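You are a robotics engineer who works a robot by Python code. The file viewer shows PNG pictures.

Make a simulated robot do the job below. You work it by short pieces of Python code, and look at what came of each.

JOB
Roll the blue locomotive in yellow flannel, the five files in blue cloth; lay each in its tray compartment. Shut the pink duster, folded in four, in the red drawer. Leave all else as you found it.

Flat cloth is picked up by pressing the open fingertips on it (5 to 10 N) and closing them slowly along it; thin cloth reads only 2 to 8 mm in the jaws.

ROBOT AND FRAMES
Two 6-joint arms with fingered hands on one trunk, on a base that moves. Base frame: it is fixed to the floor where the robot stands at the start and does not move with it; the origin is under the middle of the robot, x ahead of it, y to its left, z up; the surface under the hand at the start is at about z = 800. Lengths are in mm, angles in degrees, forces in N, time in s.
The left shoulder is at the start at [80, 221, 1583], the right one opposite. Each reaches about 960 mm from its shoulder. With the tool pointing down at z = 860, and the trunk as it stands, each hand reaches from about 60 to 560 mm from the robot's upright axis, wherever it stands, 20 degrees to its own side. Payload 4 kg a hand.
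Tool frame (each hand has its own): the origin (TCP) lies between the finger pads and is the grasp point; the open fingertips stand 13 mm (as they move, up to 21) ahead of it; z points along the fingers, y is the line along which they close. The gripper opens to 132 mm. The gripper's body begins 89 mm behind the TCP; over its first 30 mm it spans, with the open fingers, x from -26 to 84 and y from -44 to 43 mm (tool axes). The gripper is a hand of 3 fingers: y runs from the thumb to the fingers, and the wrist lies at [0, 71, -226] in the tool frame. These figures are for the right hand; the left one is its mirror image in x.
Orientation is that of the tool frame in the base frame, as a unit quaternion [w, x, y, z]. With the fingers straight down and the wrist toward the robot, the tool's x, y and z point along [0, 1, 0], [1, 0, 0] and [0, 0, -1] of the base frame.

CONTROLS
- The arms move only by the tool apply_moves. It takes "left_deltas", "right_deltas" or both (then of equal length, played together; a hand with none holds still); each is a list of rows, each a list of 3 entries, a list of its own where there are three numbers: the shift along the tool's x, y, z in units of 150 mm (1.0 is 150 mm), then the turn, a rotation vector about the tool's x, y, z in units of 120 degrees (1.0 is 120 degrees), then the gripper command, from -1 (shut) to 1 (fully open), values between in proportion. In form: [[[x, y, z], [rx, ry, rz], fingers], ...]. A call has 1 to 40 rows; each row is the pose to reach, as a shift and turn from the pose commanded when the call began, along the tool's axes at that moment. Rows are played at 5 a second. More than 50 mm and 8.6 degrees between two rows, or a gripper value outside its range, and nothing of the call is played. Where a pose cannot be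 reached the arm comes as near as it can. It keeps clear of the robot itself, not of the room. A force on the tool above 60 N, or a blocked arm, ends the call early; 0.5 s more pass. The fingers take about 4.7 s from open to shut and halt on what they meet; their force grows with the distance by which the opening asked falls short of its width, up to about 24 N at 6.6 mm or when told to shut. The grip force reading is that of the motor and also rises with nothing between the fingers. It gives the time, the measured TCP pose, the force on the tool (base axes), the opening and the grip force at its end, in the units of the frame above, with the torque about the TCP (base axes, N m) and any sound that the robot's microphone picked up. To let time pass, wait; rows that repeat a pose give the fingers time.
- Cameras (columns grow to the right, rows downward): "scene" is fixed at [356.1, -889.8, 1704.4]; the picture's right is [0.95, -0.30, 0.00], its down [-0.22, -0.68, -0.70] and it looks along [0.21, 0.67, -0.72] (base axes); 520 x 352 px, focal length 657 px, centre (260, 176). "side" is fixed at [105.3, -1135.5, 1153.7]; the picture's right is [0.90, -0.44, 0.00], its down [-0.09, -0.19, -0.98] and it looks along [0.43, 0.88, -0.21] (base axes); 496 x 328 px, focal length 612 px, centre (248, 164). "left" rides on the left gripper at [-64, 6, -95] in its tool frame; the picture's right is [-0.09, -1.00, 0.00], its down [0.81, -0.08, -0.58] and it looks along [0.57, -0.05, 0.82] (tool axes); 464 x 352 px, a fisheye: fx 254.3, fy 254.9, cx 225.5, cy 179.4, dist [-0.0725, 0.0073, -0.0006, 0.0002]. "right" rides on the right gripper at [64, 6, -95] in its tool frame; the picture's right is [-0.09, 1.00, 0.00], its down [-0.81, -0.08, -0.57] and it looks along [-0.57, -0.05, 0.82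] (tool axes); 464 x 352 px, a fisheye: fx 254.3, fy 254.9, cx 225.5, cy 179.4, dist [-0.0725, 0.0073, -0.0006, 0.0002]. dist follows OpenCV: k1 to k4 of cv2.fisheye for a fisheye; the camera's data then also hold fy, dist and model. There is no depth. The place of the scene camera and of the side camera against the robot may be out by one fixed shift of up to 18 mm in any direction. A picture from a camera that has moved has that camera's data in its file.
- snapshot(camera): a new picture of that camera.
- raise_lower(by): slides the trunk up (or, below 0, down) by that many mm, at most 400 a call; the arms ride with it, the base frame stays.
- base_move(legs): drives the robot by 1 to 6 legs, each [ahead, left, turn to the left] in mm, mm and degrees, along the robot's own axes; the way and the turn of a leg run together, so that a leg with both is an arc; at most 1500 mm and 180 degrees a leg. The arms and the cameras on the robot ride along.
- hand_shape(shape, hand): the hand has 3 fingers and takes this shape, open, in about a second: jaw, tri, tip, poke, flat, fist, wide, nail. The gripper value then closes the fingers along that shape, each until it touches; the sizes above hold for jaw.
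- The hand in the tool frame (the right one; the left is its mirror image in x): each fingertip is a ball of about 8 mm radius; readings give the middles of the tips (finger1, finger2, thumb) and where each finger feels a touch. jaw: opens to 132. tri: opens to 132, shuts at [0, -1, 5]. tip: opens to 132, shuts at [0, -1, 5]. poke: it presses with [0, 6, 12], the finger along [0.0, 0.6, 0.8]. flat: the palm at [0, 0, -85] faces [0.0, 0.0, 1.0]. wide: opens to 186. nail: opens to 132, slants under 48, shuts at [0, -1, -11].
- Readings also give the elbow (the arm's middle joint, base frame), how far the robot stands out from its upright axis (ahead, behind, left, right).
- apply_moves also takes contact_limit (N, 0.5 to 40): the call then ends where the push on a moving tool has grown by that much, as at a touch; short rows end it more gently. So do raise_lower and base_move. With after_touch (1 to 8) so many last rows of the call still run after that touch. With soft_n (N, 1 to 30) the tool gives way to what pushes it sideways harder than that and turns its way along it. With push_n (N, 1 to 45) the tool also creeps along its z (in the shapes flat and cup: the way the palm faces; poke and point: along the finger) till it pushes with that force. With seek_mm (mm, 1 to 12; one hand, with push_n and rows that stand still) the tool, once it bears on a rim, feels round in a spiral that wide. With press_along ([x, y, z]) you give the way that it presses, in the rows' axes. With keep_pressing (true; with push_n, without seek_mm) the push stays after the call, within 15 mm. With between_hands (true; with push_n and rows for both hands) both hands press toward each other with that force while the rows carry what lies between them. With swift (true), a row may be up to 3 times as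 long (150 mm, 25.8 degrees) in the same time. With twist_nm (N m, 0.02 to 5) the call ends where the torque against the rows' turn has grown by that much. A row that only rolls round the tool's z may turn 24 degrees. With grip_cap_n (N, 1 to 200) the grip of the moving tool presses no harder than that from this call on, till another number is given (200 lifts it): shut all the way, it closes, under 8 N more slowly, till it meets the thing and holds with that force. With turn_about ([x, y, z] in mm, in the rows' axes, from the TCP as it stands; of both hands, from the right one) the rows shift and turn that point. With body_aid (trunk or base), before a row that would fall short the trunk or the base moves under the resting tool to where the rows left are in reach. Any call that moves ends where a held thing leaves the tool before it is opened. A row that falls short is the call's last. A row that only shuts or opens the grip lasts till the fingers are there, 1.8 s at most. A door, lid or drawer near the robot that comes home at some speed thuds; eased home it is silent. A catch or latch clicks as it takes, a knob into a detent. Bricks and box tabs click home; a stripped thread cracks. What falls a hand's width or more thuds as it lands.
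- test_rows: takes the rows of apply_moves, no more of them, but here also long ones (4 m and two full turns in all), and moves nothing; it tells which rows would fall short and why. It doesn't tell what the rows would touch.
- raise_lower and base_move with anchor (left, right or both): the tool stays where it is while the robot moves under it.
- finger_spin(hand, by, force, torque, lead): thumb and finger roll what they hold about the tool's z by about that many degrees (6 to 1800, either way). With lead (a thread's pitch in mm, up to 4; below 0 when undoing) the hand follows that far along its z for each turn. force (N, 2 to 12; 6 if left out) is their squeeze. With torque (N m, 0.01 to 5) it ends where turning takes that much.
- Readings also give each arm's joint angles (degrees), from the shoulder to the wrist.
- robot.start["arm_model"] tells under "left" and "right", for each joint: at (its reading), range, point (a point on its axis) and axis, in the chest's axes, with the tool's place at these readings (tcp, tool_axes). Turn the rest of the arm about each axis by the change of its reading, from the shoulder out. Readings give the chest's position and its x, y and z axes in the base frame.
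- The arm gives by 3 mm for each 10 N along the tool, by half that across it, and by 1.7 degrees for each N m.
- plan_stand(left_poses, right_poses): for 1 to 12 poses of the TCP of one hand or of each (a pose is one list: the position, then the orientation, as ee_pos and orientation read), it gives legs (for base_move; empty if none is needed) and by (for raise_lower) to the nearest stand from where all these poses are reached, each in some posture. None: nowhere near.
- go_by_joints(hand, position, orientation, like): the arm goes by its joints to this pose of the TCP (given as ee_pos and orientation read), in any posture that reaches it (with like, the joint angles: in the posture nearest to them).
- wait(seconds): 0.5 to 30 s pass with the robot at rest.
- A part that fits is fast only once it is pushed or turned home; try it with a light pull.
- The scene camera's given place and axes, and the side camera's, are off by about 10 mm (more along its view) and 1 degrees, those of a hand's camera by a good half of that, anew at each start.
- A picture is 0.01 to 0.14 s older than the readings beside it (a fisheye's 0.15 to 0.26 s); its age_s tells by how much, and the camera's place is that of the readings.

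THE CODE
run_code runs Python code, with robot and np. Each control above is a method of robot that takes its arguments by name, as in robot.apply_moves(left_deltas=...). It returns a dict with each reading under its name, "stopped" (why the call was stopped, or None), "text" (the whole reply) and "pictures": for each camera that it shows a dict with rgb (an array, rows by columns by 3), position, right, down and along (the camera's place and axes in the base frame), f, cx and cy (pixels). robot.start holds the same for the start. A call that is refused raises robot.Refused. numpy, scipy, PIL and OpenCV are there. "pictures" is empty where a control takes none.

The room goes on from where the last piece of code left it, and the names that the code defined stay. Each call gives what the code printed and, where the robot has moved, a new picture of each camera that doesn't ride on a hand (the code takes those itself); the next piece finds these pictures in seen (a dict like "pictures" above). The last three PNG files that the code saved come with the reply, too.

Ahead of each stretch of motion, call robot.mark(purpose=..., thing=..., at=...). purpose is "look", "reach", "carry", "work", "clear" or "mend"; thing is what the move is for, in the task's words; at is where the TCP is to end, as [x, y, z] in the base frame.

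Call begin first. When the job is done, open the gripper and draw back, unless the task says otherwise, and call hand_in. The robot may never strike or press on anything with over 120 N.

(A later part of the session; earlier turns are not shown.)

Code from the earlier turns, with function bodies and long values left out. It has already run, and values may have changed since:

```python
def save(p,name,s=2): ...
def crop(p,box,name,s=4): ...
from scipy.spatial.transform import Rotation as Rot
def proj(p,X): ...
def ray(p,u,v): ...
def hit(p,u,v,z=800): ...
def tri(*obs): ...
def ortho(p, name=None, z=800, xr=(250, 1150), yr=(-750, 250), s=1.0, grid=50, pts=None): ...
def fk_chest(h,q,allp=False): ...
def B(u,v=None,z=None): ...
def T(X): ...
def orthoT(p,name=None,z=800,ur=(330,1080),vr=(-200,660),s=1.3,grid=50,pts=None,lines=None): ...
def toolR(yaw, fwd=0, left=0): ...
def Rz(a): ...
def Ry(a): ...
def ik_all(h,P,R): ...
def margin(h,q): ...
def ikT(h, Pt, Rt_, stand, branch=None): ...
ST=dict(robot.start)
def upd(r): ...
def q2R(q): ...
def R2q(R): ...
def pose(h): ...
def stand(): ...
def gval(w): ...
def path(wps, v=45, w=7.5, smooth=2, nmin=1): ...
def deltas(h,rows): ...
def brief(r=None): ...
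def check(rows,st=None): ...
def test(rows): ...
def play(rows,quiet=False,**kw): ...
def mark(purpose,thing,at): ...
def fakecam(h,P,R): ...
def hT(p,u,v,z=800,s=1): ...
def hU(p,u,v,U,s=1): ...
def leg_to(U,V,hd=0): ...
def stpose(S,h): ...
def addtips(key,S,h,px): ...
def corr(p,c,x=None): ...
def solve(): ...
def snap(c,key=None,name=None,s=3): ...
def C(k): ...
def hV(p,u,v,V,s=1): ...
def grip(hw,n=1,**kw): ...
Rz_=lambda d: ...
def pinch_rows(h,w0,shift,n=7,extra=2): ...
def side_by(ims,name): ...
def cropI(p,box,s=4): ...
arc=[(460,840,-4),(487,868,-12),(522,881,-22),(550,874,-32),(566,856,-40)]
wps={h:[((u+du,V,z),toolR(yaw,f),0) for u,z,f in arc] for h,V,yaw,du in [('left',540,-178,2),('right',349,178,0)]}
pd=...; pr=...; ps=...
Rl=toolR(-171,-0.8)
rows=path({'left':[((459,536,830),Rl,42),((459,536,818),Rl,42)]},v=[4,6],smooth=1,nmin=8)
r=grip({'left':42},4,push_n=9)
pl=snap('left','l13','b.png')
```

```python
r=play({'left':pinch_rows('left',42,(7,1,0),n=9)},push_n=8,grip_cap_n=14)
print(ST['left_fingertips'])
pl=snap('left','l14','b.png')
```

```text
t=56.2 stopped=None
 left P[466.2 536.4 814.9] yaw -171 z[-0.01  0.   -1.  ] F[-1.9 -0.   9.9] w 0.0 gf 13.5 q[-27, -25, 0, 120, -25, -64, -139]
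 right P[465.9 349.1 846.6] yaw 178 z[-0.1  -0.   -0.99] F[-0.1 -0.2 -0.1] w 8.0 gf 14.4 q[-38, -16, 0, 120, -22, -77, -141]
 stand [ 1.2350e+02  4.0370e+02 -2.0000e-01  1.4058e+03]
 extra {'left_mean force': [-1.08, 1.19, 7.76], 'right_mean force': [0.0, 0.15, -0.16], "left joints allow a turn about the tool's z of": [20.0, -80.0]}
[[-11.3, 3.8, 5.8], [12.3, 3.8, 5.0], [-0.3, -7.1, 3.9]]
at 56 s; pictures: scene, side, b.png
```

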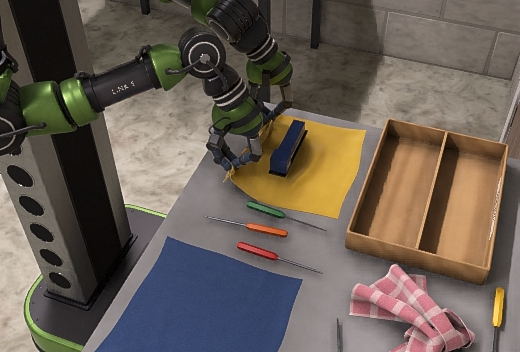

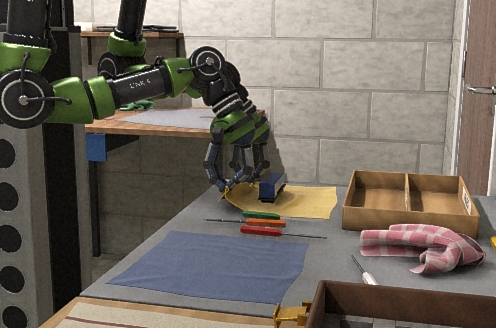

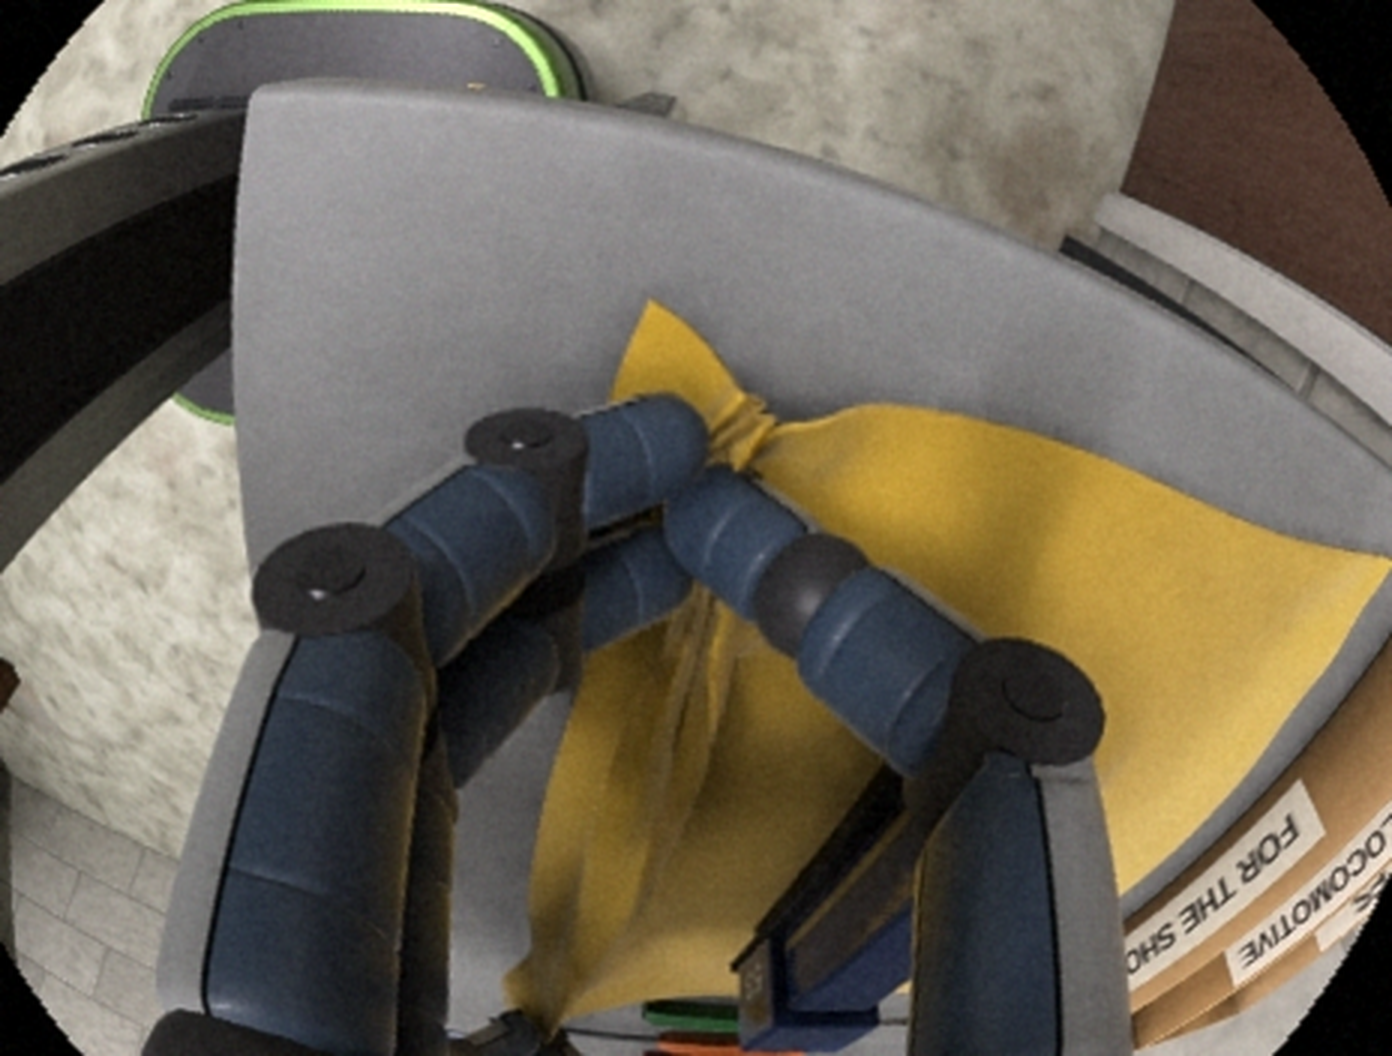

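```python
mark('mend','raise the near edge of the yellow flannel',(520,349,882))
P,R=pose('left')
wps={'left':[(P+[0,0,14],R,46),((445,545,850),toolR(-172,8),46),((430,550,865),toolR(-172,15),46)],
     'right':[((472,349,854),toolR(178,-8),0),((492,349,872),toolR(178,-13),0),((520,349,882),toolR(178,-20),0)]}
rows=path(wps,v=10); check(rows); r=test(rows)
def look(tag,box1=(190,70,390,240),box2=(190,120,360,240)):
    global pl,pr,ps,pd
    pl=snap('left','l'+tag,'b.png'); pr=snap('right','r'+tag,'a.png'); ps=snap('scene','s'+tag); pd=snap('side','d'+tag)
    side_by([cropI(ps,box1,4),cropI(pd,box2,5)],'c.png')
if 'fall short' not in r['text']:
    r=play(rows); look('15')
```

```text
left n 10 min margin 15.9 end q [-39, -39, 0, 131, -45, -56, -118]
right n 10 min margin 18.4 end q [-27, 0, 0, 111, -10, -93, -154]
every row is in reach
left fingertips at the last pose, as now bent (base frame): [[684.0, 169.0, 855.0], [672.0, 149.0, 856.0], [687.0, 154.0, 859.0]]
right fingertips at the last pose, as now bent (base frame): [[610.0, -60.0, 881.0], [627.0, -43.0, 881.0], [627.0, -59.0, 880.0]]
t=58.9 stopped=None
 left P[429.6 550.9 861.6] yaw -172 z[ 0.26 -0.   -0.97] F[-0.1  0.2  0.2] w 46.1 gf 0.1 q[-40, -40, 0, 131, -46, -56, -116]
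 right P[520.4 349.4 881.8] yaw 178 z[-0.34  0.   -0.94] F[-0.8  0.1  0.1] w 8.0 gf 13.9 q[-28, 0, 0, 112, -10, -94, -153]
 stand [ 1.2430e+02  4.0440e+02 -2.0000e-01  1.4057e+03]
 extra {"left joints allow a turn about the tool's z of": [20.0, -80.0], "right joints allow a turn about the tool's z of": [40.0, -20.0]}
at 59 s; pictures: scene, side, b.png, a.png, c.png
```

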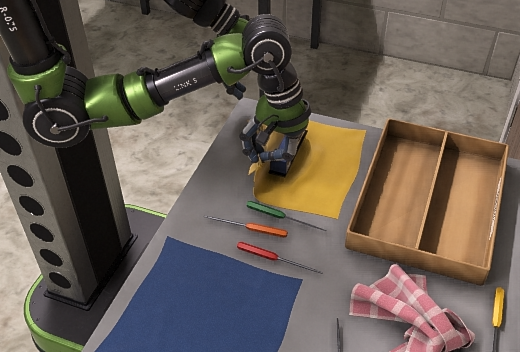

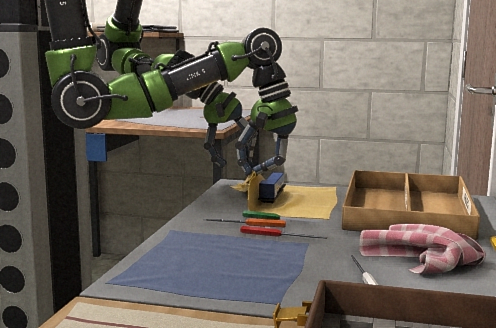

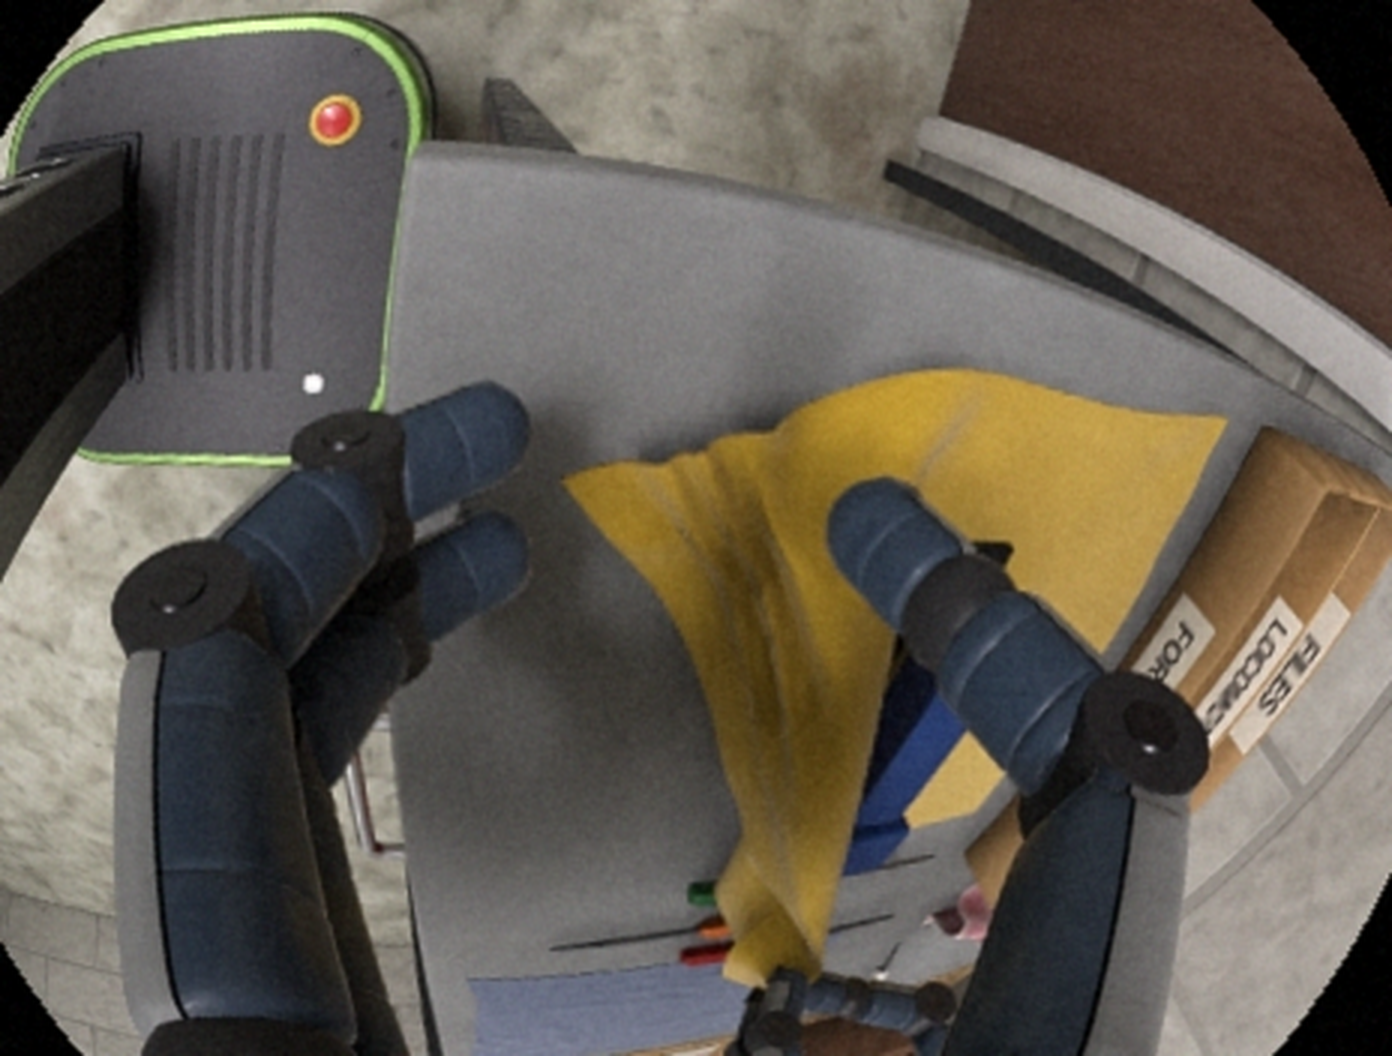

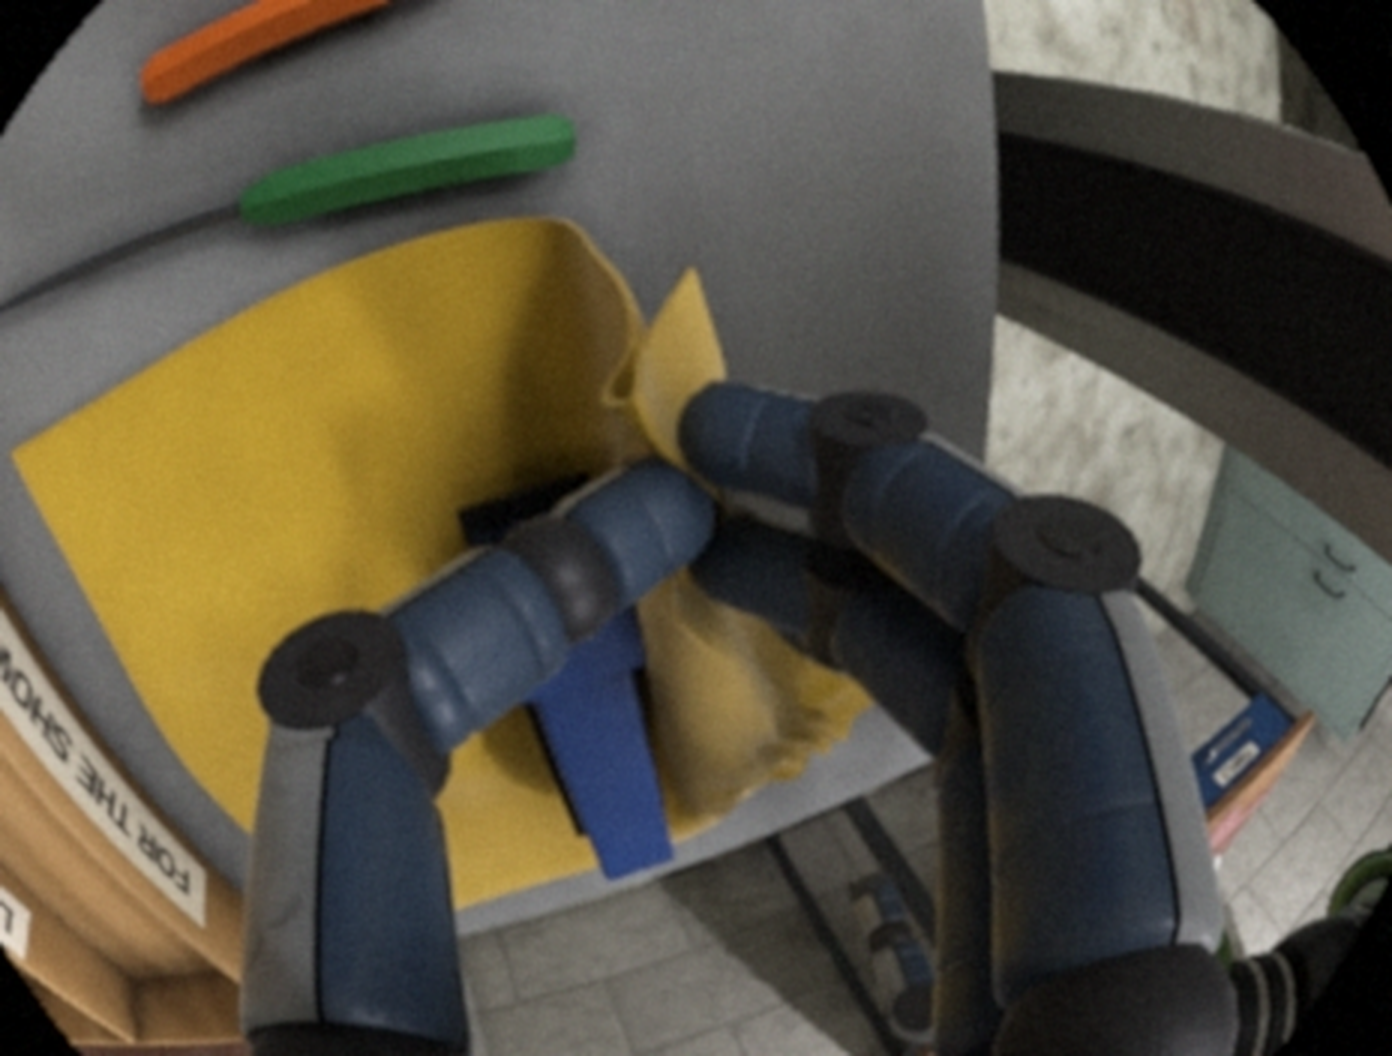

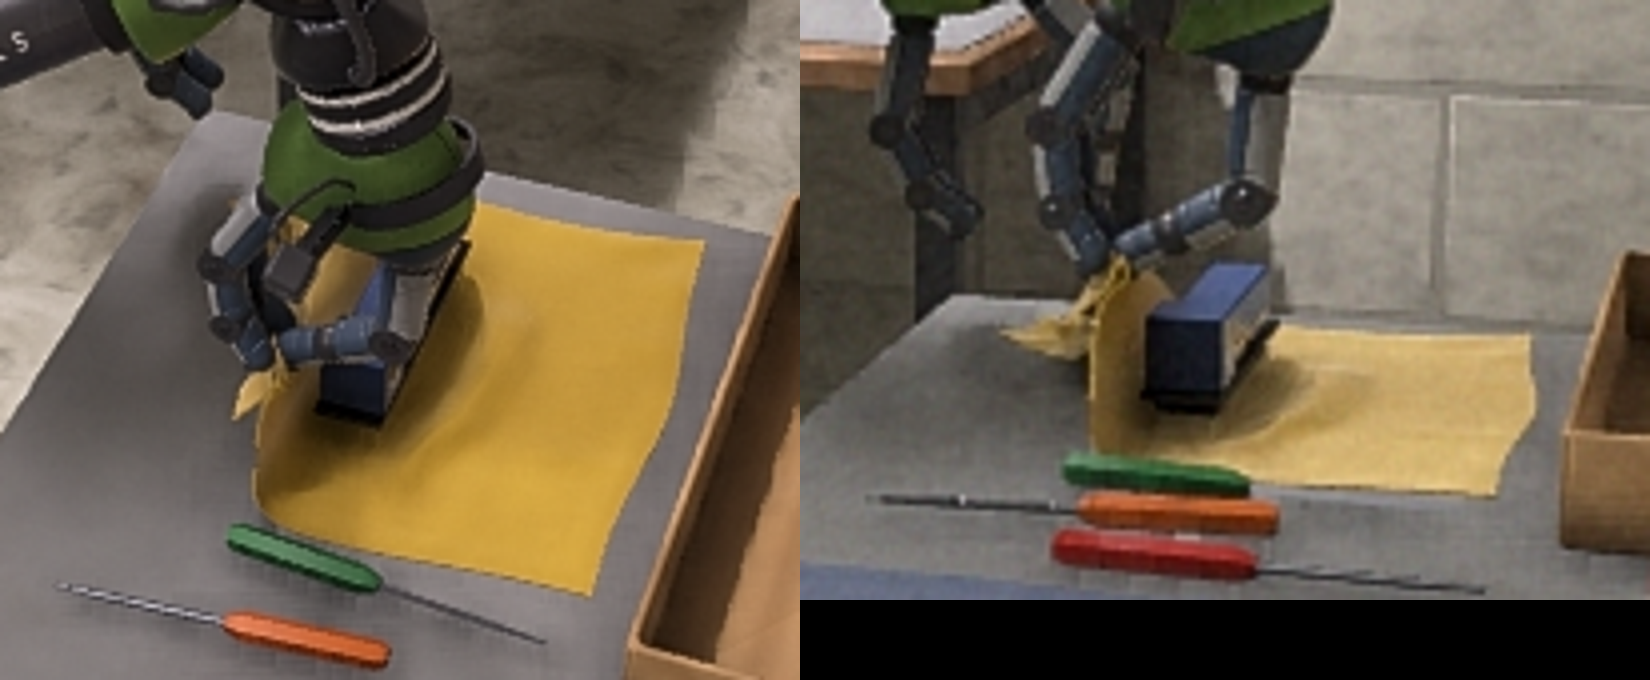

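```python
def triT(*o):
    X,res=tri(*o); return T(X).round(1),res
print(triT((pl,563/3,481/3),(pd,230,186.6),(ps,248,120.7)))
print(triT((pl,563/3,481/3),(pd,230,186.6)))
side_by([cropI(pd,(215,160,295,220),10),cropI(ps,(230,100,300,200),7)],'c.png')
for z in (815,830,845):
    print(z,[hT(pl,u,v,z,3) for u,v in [(563,481),(610,540),(660,598),(700,680),(745,830),(665,462),(775,430)]])
```

```text
(array([426.3, 519.7, 801.5]), array([0.5, 0.5, 0.5]))
(array([426.4, 519.2, 801.2]), array([0.3, 0.3]))
815 [array([422.9, 528.1, 815. ]), array([436. , 512.9, 815. ]), array([452. , 495.4, 815. ]), array([470.9, 464.4, 815. ]), array([514.5, 373.1, 815. ]), array([444.2, 534.4, 815. ]), array([467.2, 544.7, 815. ])]
830 [array([419.5, 537.9, 830. ]), array([431.2, 524.3, 830. ]), array([445.3, 508.9, 830. ]), array([462.1, 481.3, 830. ]), array([500.8, 400.3, 830. ]), array([438.4, 543.4, 830. ]), array([458.8, 552.6, 830. ])]
845 [array([416. , 547.6, 845. ]), array([426.3, 535.8, 845. ]), array([438.6, 522.3, 845. ]), array([453.3, 498.3, 845. ]), array([487.1, 427.6, 845. ]), array([432.6, 552.5, 845. ]), array([450.4, 560.5, 845. ])]
at 59 s; pictures: c.png
```

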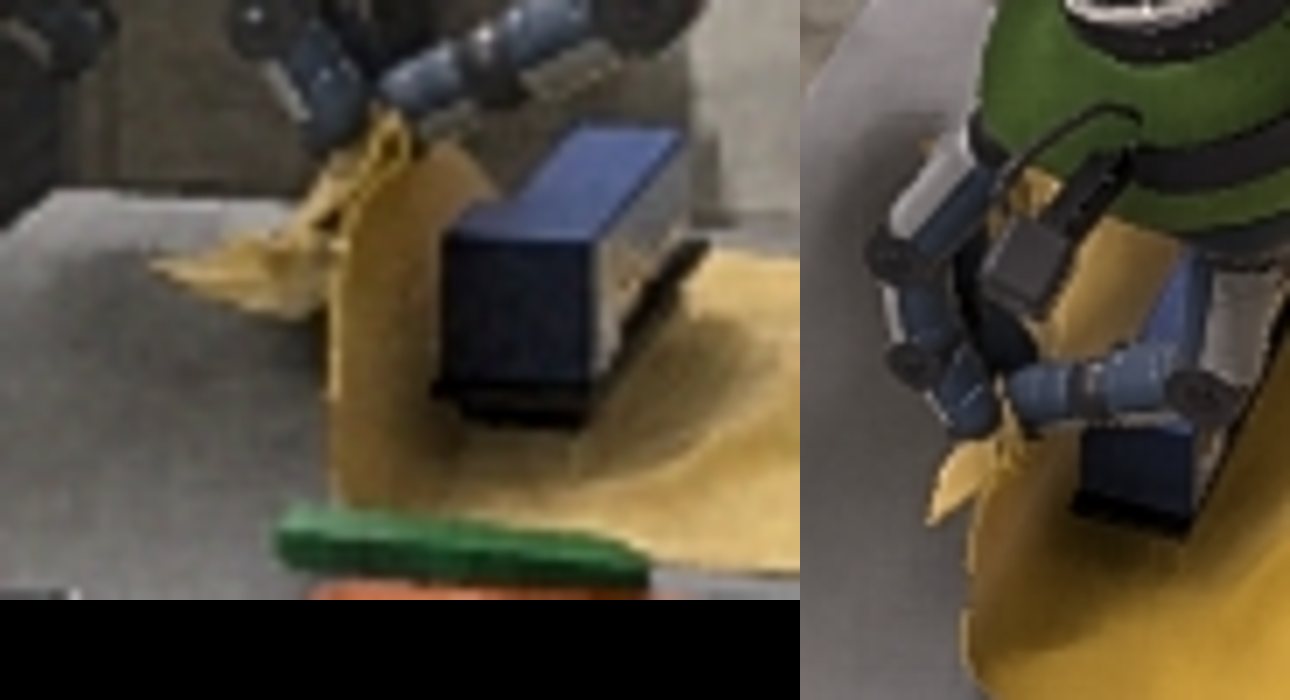

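```python
from scipy.interpolate import interp1d
def curve_match(pa,A,pb,Bc):
    Bc=np.array(Bc,float); s=np.r_[0,np.cumsum(np.linalg.norm(np.diff(Bc,axis=0),axis=1))]; Bd=interp1d(s,Bc,axis=0)(np.linspace(0,s[-1],200))
    for a in A:
        c=[tri((pa,*a),(pb,*b)) for b in Bd]; i=int(np.argmin([x[1].sum() for x in c])); print(np.round(a,1),T(c[i][0]).round(1),c[i][1])
A=np.array([(563,481),(610,540),(660,598),(685,645),(703,695),(722,760),(742,820)])/3
Bc=np.array([(150,265),(190,288),(230,305),(260,316),(290,322),(315,312),(330,295),(333,250)])/10+[215,160]
curve_match(pl,A,pd,Bc)
cropI(pl,(160,110,340,340),6).save('c.png')
```

```text
[187.7 160.3] [426.3 519.3 801.4] [0.4 0.4]
[203.3 180. ] [440.4 502.3 801.3] [0.1 0.1]
[220.  199.3] [457.9 483.6 801.8] [0. 0.]
[228.3 215. ] [468.4 468.  804.5] [0. 0.]
[234.3 231.7] [477.4 450.4 808.8] [0. 0.]
[240.7 253.3] [487.9 427.2 817.4] [0. 0.]
[247.3 273.3] [496.2 409.8 831.1] [0. 0.]
at 59 s; pictures: c.png
```

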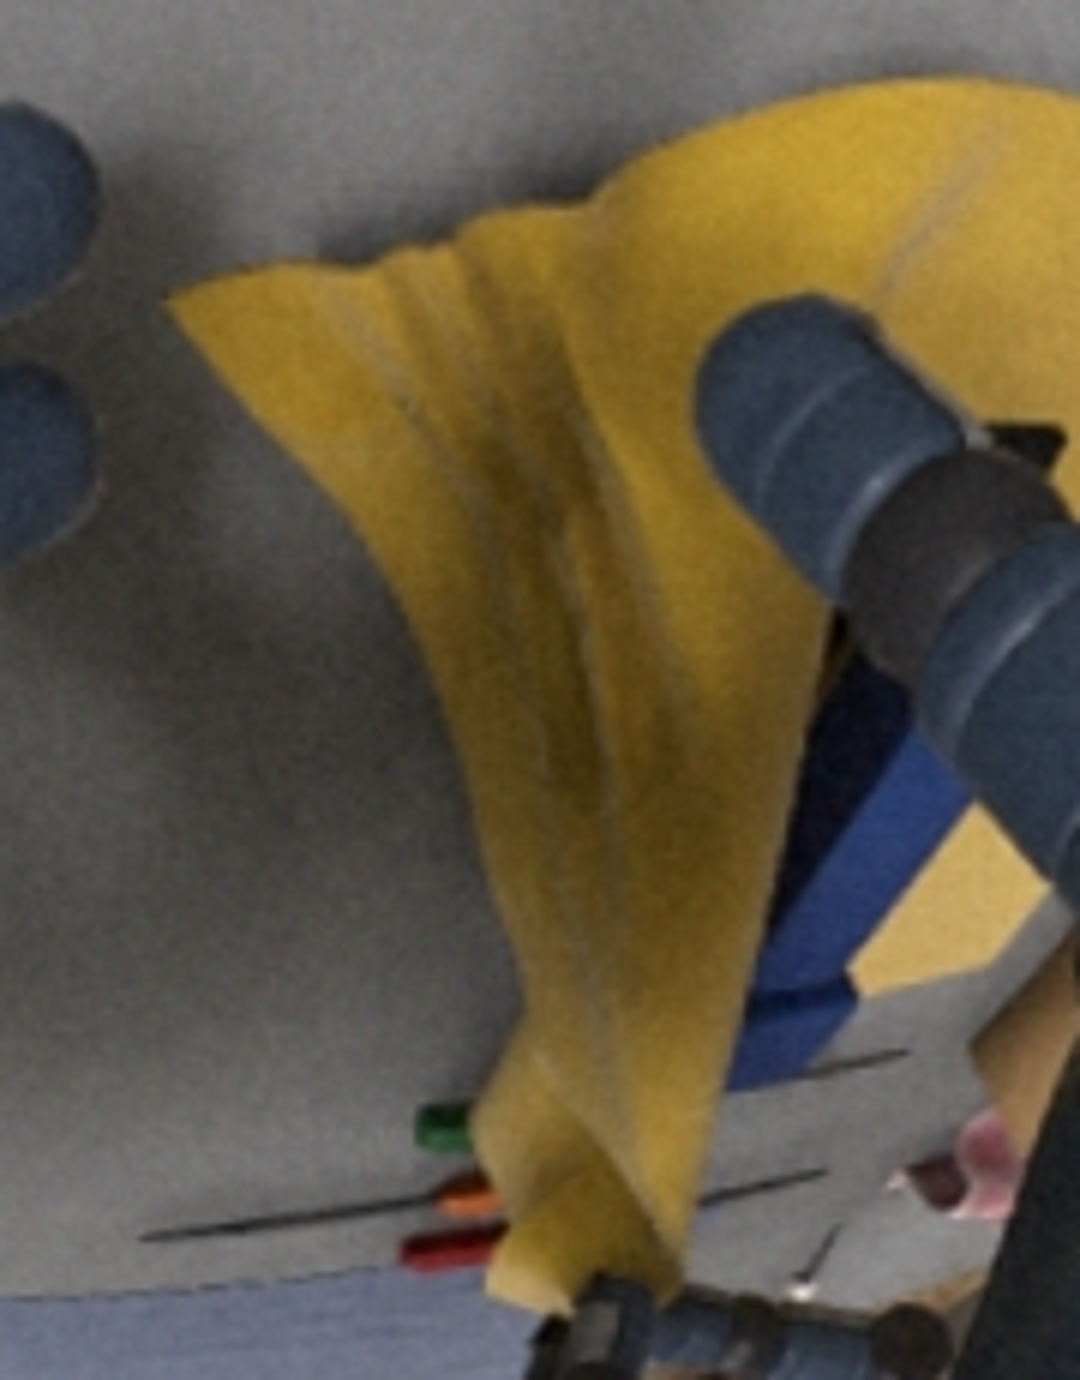

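```python
def toolP(yaw,pitch=0,roll=0):
    # pitch>0 leans the tool's z toward the thumb side (about the tool's x); roll about the tool's y
    return toolR(yaw)@Rot.from_rotvec([np.radians(pitch),0,0]).as_matrix()@Rot.from_rotvec([0,np.radians(roll),0]).as_matrix()
def tcpF(F,R,w): return np.array(F,float)-R@np.array([0,w/2+8.3,5])
Rl=toolP(-166,45); print(Rl[:,2].round(2)); w=58
Fs=[(440,470,838),(462,414,811),(500,413,810.5),(496,438,810.5),(487,463,810.5)]
wp=[(tcpF(Fs[0],toolP(-168,36),w),toolP(-168,36),w)]+[(tcpF(F,Rl,w),Rl,w) for F in Fs[1:]]
rows=path({'left':wp},v=[25,20,9,7,7],smooth=1.5); check(rows); r=test(rows)
print([ikT('left',a,b,stand(),-1)[0].round().astype(int).tolist() for a,b,_ in rows['left'][::3]])
print([a.round() for a,_,_ in wp])
```

```text
[ 0.69  0.17 -0.71]
left n 20 min margin 17.5 end q [-63, -21, 0, 102, -87, -76, -81]
every row is in reach
left fingertips at the last pose, as now bent (base frame): [[678.0, 62.0, 814.0], [668.0, 41.0, 814.0], [713.0, 33.0, 859.0]]
[[-44, -39, 0, 129, -50, -58, -112], [-66, -28, 0, 116, -75, -77, -91], [-72, -17, 0, 100, -85, -85, -83], [-68, -15, 0, 97, -86, -81, -83], [-65, -15, 0, 97, -87, -78, -83], [-63, -18, 0, 99, -87, -77, -82], [-63, -21, 0, 101, -87, -76, -82]]
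[array([467., 476., 864.]), array([484., 420., 841.]), array([522., 419., 840.]), array([518., 444., 840.]), array([509., 469., 840.])]
at 59 s; pictures: scene, side
```

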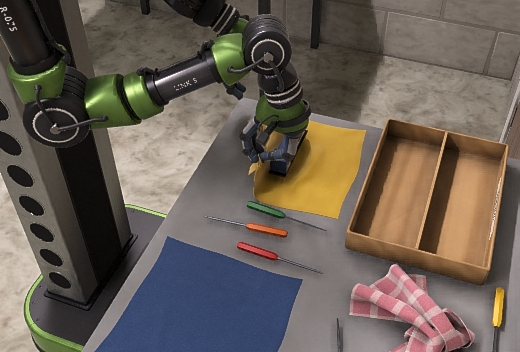

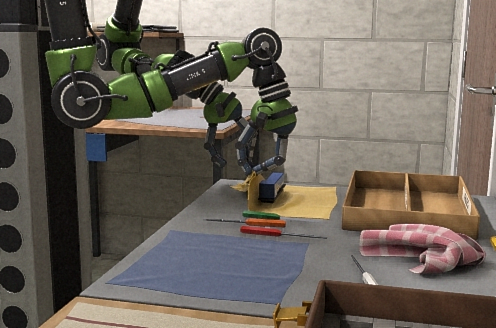

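```python
w=64
wp=[(tcpF(Fs[0],toolP(-168,36),w),toolP(-168,36),w)]+[(tcpF(F,Rl,w),Rl,w) for F in Fs[1:4]]
rows=path({'left':wp},v=[25,20,9,7],smooth=1.5)
mark('mend','get under the near edge of the yellow flannel',wp[-1][0])
r=play(rows); look('16')
```

```text
t=62.5 stopped=None
 left P[519.8 442.9 841.8] yaw -166 z[ 0.68  0.17 -0.71] F[-0.7 -1.   0.9] w 63.4 gf 0.0 q[-64, -18, 0, 100, -86, -78, -83]
 right P[520.8 349.  881.7] yaw 178 z[-0.34  0.   -0.94] F[-0.7  0.1  0. ] w 8.0 gf 13.9 q[-28, 0, 0, 112, -10, -94, -153]
 stand [ 1.2490e+02  4.0390e+02 -2.0000e-01  1.4057e+03]
 extra {"left joints allow a turn about the tool's z of": [70.0, -70.0]}
at 62 s; pictures: scene, side, b.png, a.png, c.png
```

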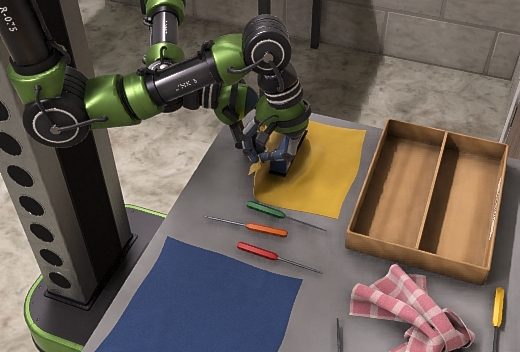

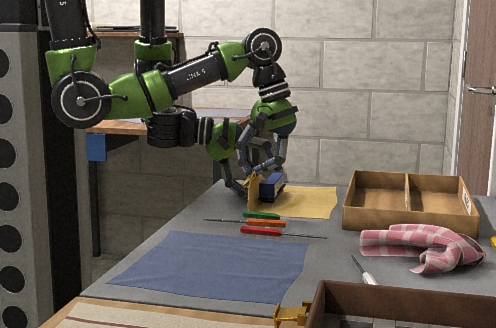

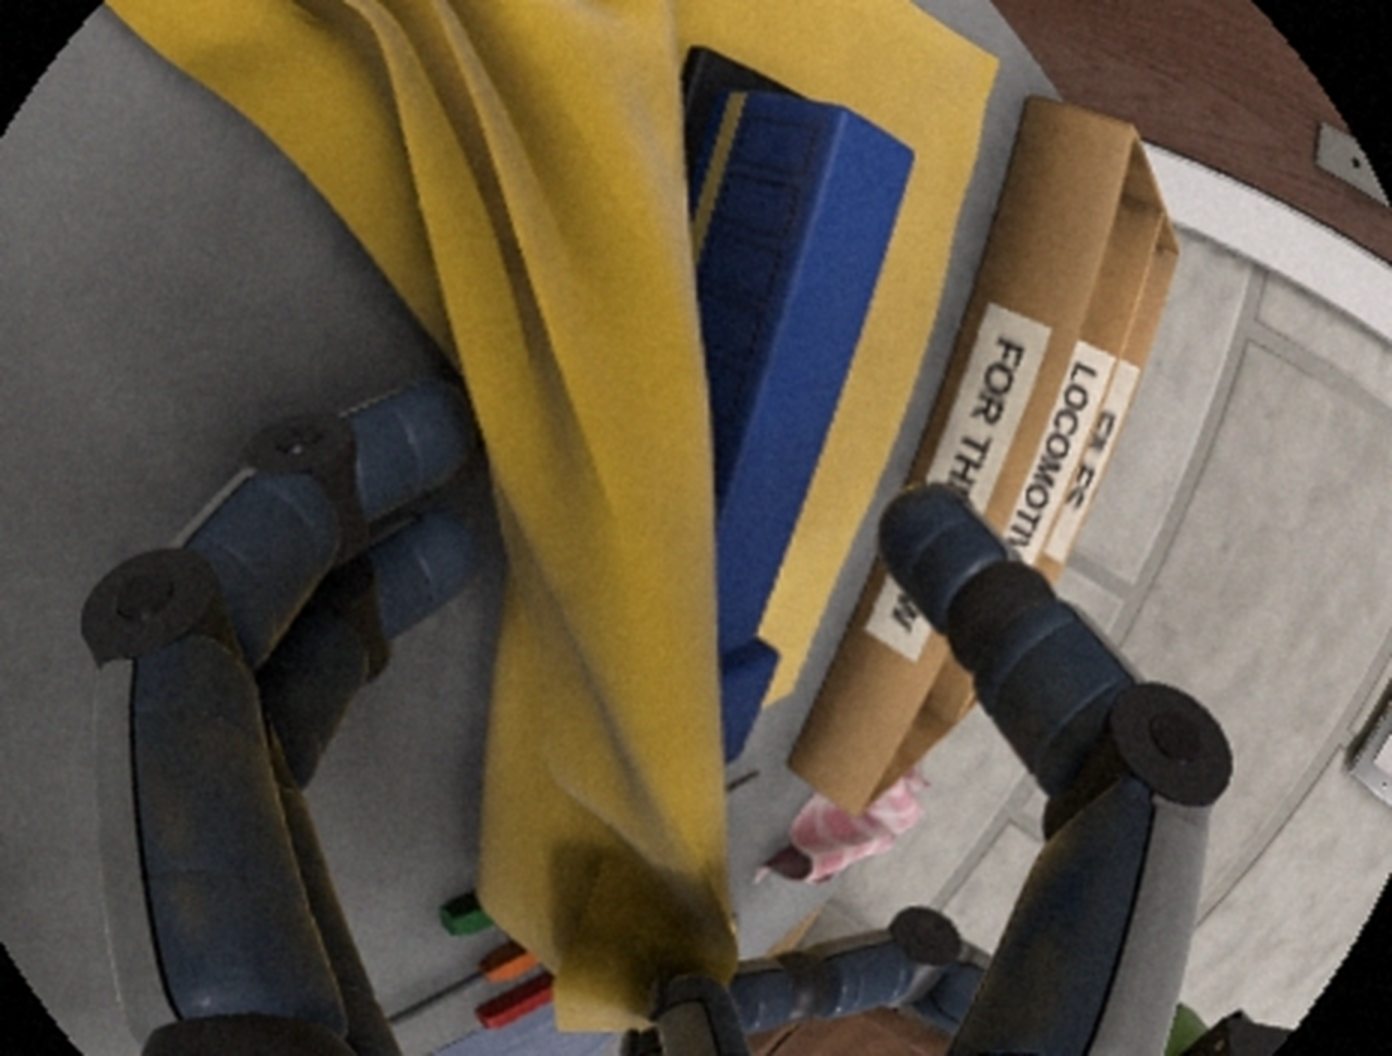

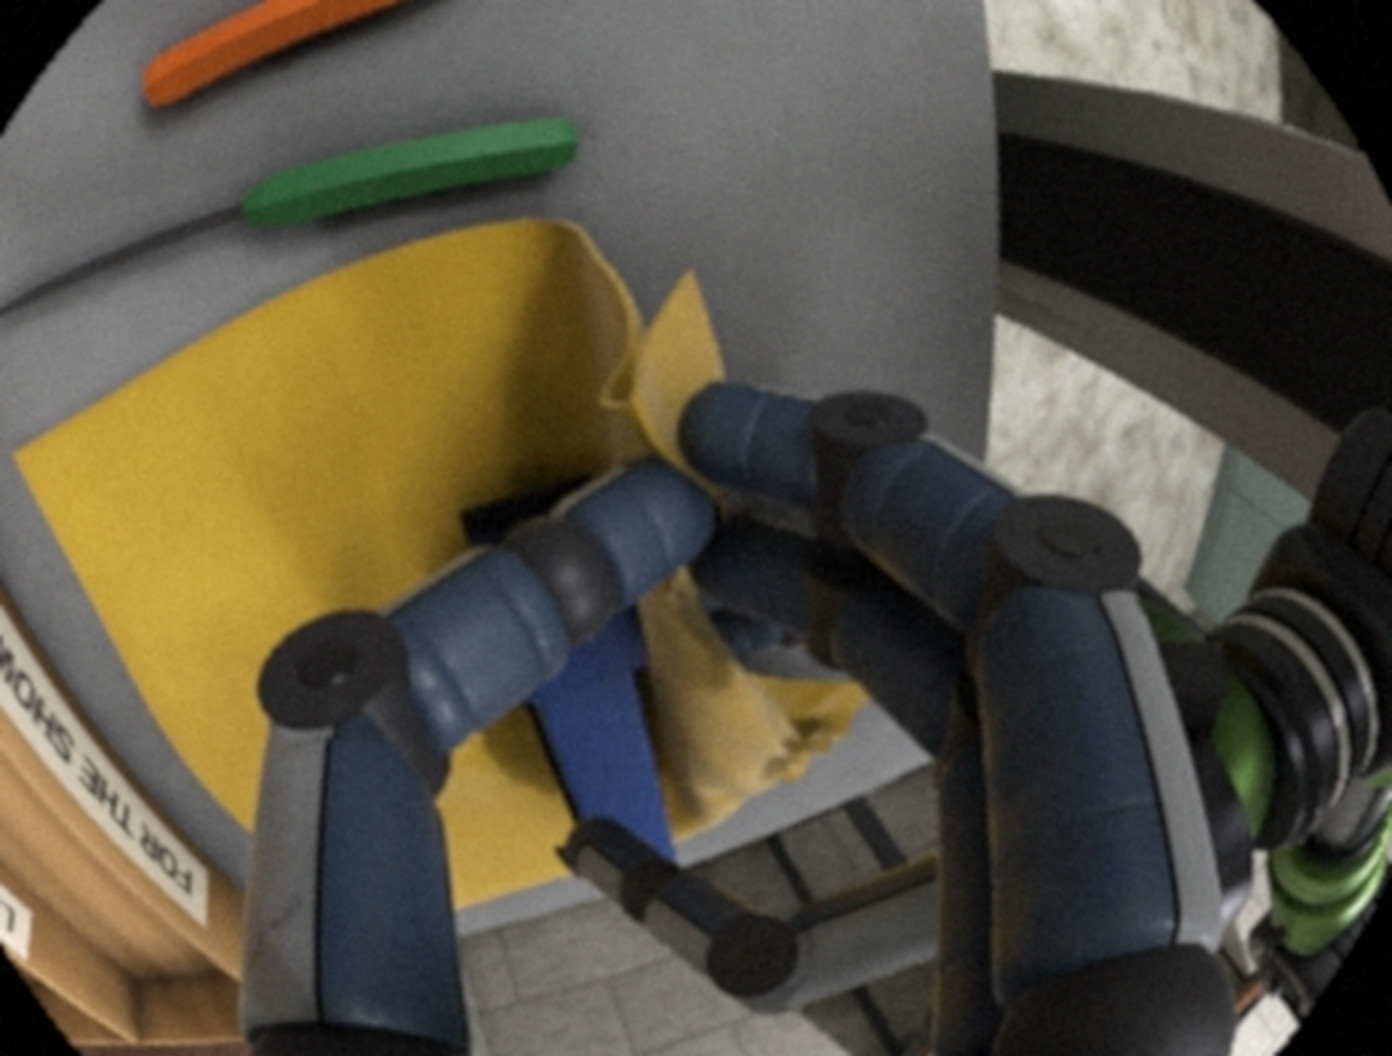

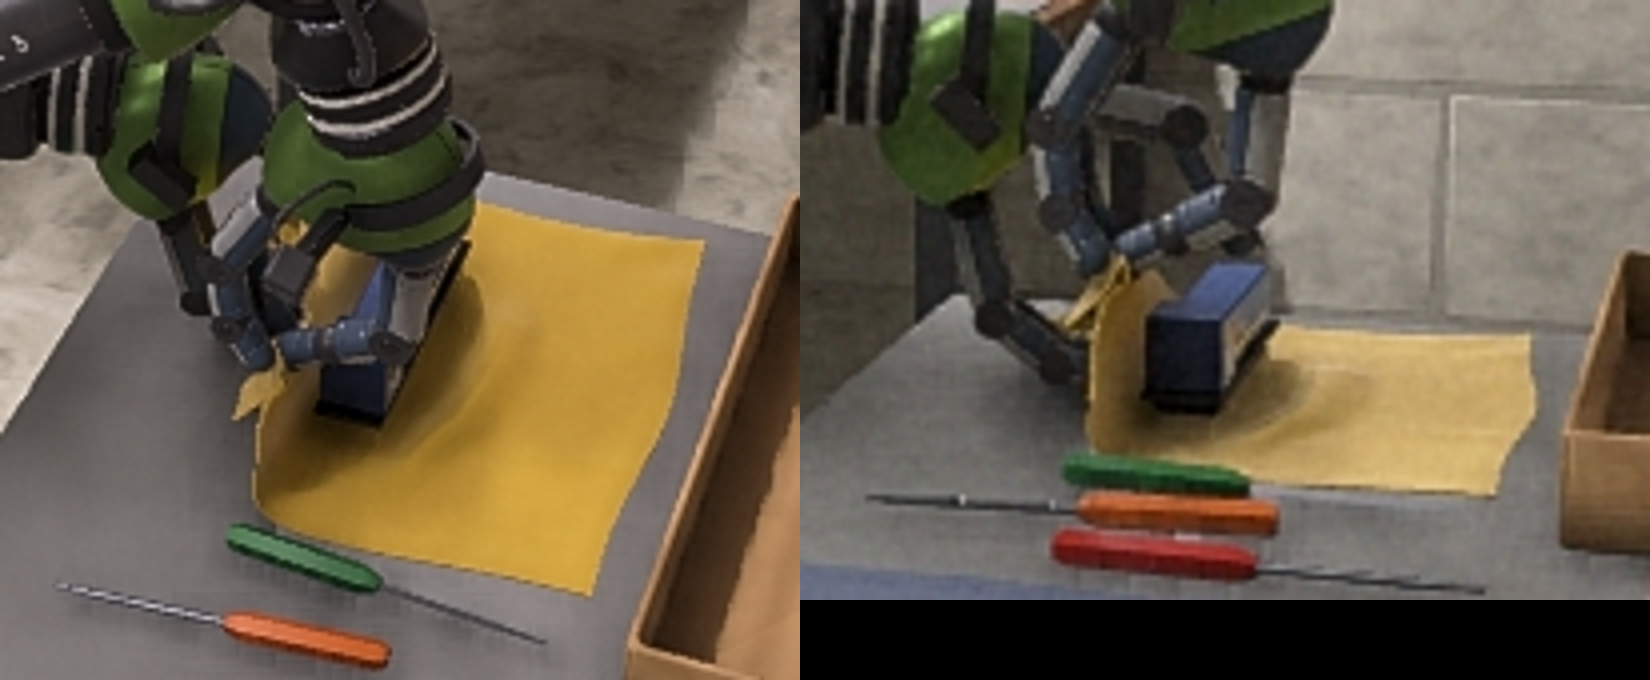

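```python
for z in (803,815,825,835):
    print(z,[hT(pl,u,v,z,3)[:2].tolist() for u,v in [(105,0),(250,120),(440,345),(325,0),(385,40),(415,200),(460,370),(440,0),(490,140),(545,370),(680,50),(700,300)]])
side_by([cropI(pr,(200,180,310,300),7),cropI(ps,(230,100,300,200),7)],'c.png')
```

```text
803 [[434.4, 508.7], [460.6, 492.1], [498.6, 459.3], [466.6, 510.3], [477.6, 505.6], [489.1, 482.2], [503.3, 454.9], [484.2, 513.5], [499.5, 493.0], [521.3, 454.5], [532.7, 518.3], [557.2, 470.2]]
815 [[434.8, 506.4], [457.9, 491.8], [491.4, 462.8], [463.2, 507.8], [472.9, 503.7], [483.0, 483.0], [495.6, 459.0], [478.7, 510.6], [492.2, 492.6], [511.4, 458.6], [521.5, 514.9], [543.1, 472.5]]
825 [[435.1, 504.5], [455.6, 491.5], [485.4, 465.8], [460.4, 505.8], [468.9, 502.1], [477.9, 483.7], [489.1, 462.4], [474.1, 508.3], [486.1, 492.2], [503.2, 462.1], [512.2, 512.1], [531.4, 474.3]]
835 [[435.4, 502.6], [453.4, 491.3], [479.4, 468.7], [457.5, 503.7], [465.0, 500.5], [472.9, 484.4], [482.7, 465.7], [469.5, 505.9], [480.0, 491.9], [495.0, 465.5], [502.8, 509.2], [519.6, 476.2]]
at 62 s; pictures: c.png
```

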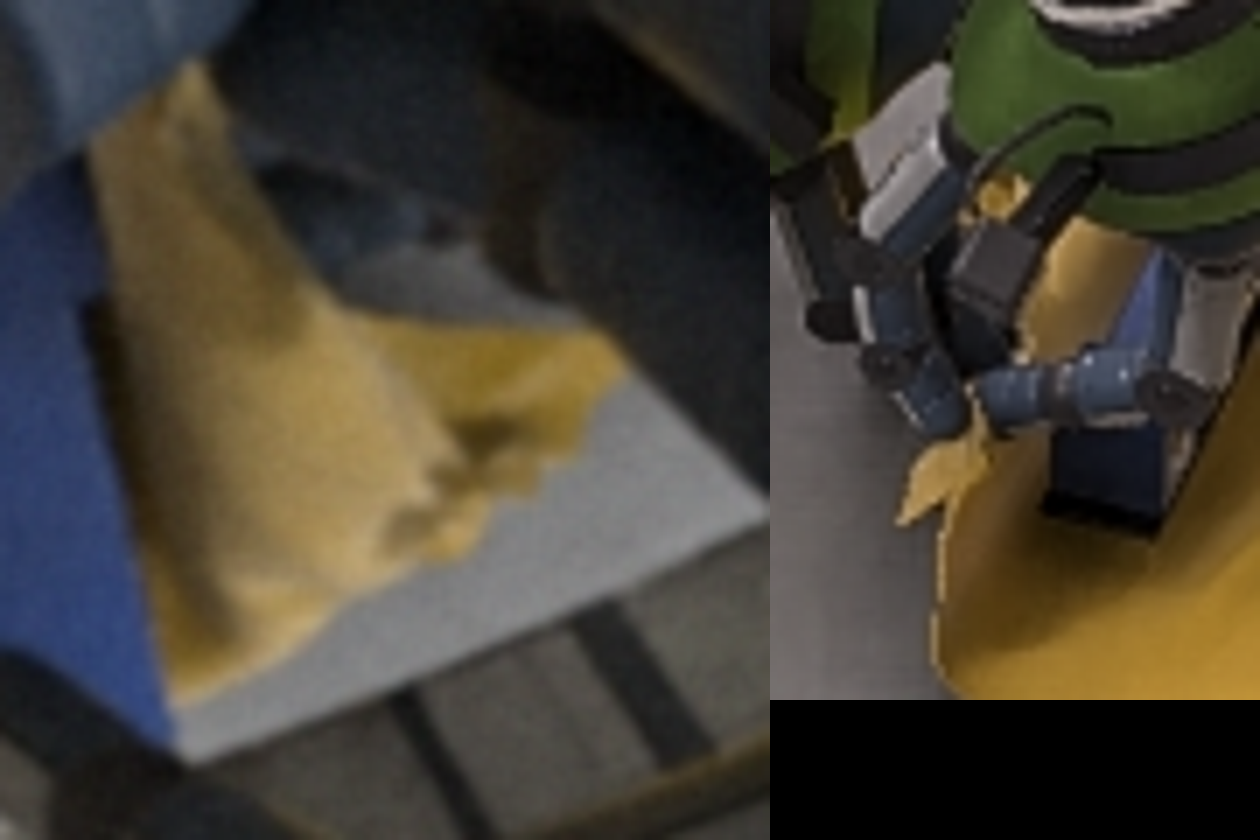

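```python
wp=[(tcpF(F,Rl,w),Rl,w) for F in [(498,458,811.5),(494,478,812.5)]]
r=play(path({'left':wp},v=7,smooth=1)); look('17')
```

```text
t=64.3 stopped=None
 left P[518.5 484.3 844. ] yaw -166 z[ 0.69  0.17 -0.71] F[-1.1 -1.2  0.8] w 63.4 gf 0.0 q[-60, -23, 0, 104, -88, -74, -82]
 right P[520.8 349.  881.7] yaw 178 z[-0.34  0.   -0.94] F[-0.8  0.1  0. ] w 8.0 gf 13.9 q[-28, 0, 0, 112, -10, -94, -153]
 stand [ 1.2490e+02  4.0400e+02 -2.0000e-01  1.4057e+03]
 extra {"left joints allow a turn about the tool's z of": [60.0, -90.0]}
at 64 s; pictures: scene, side, b.png, a.png, c.png
```

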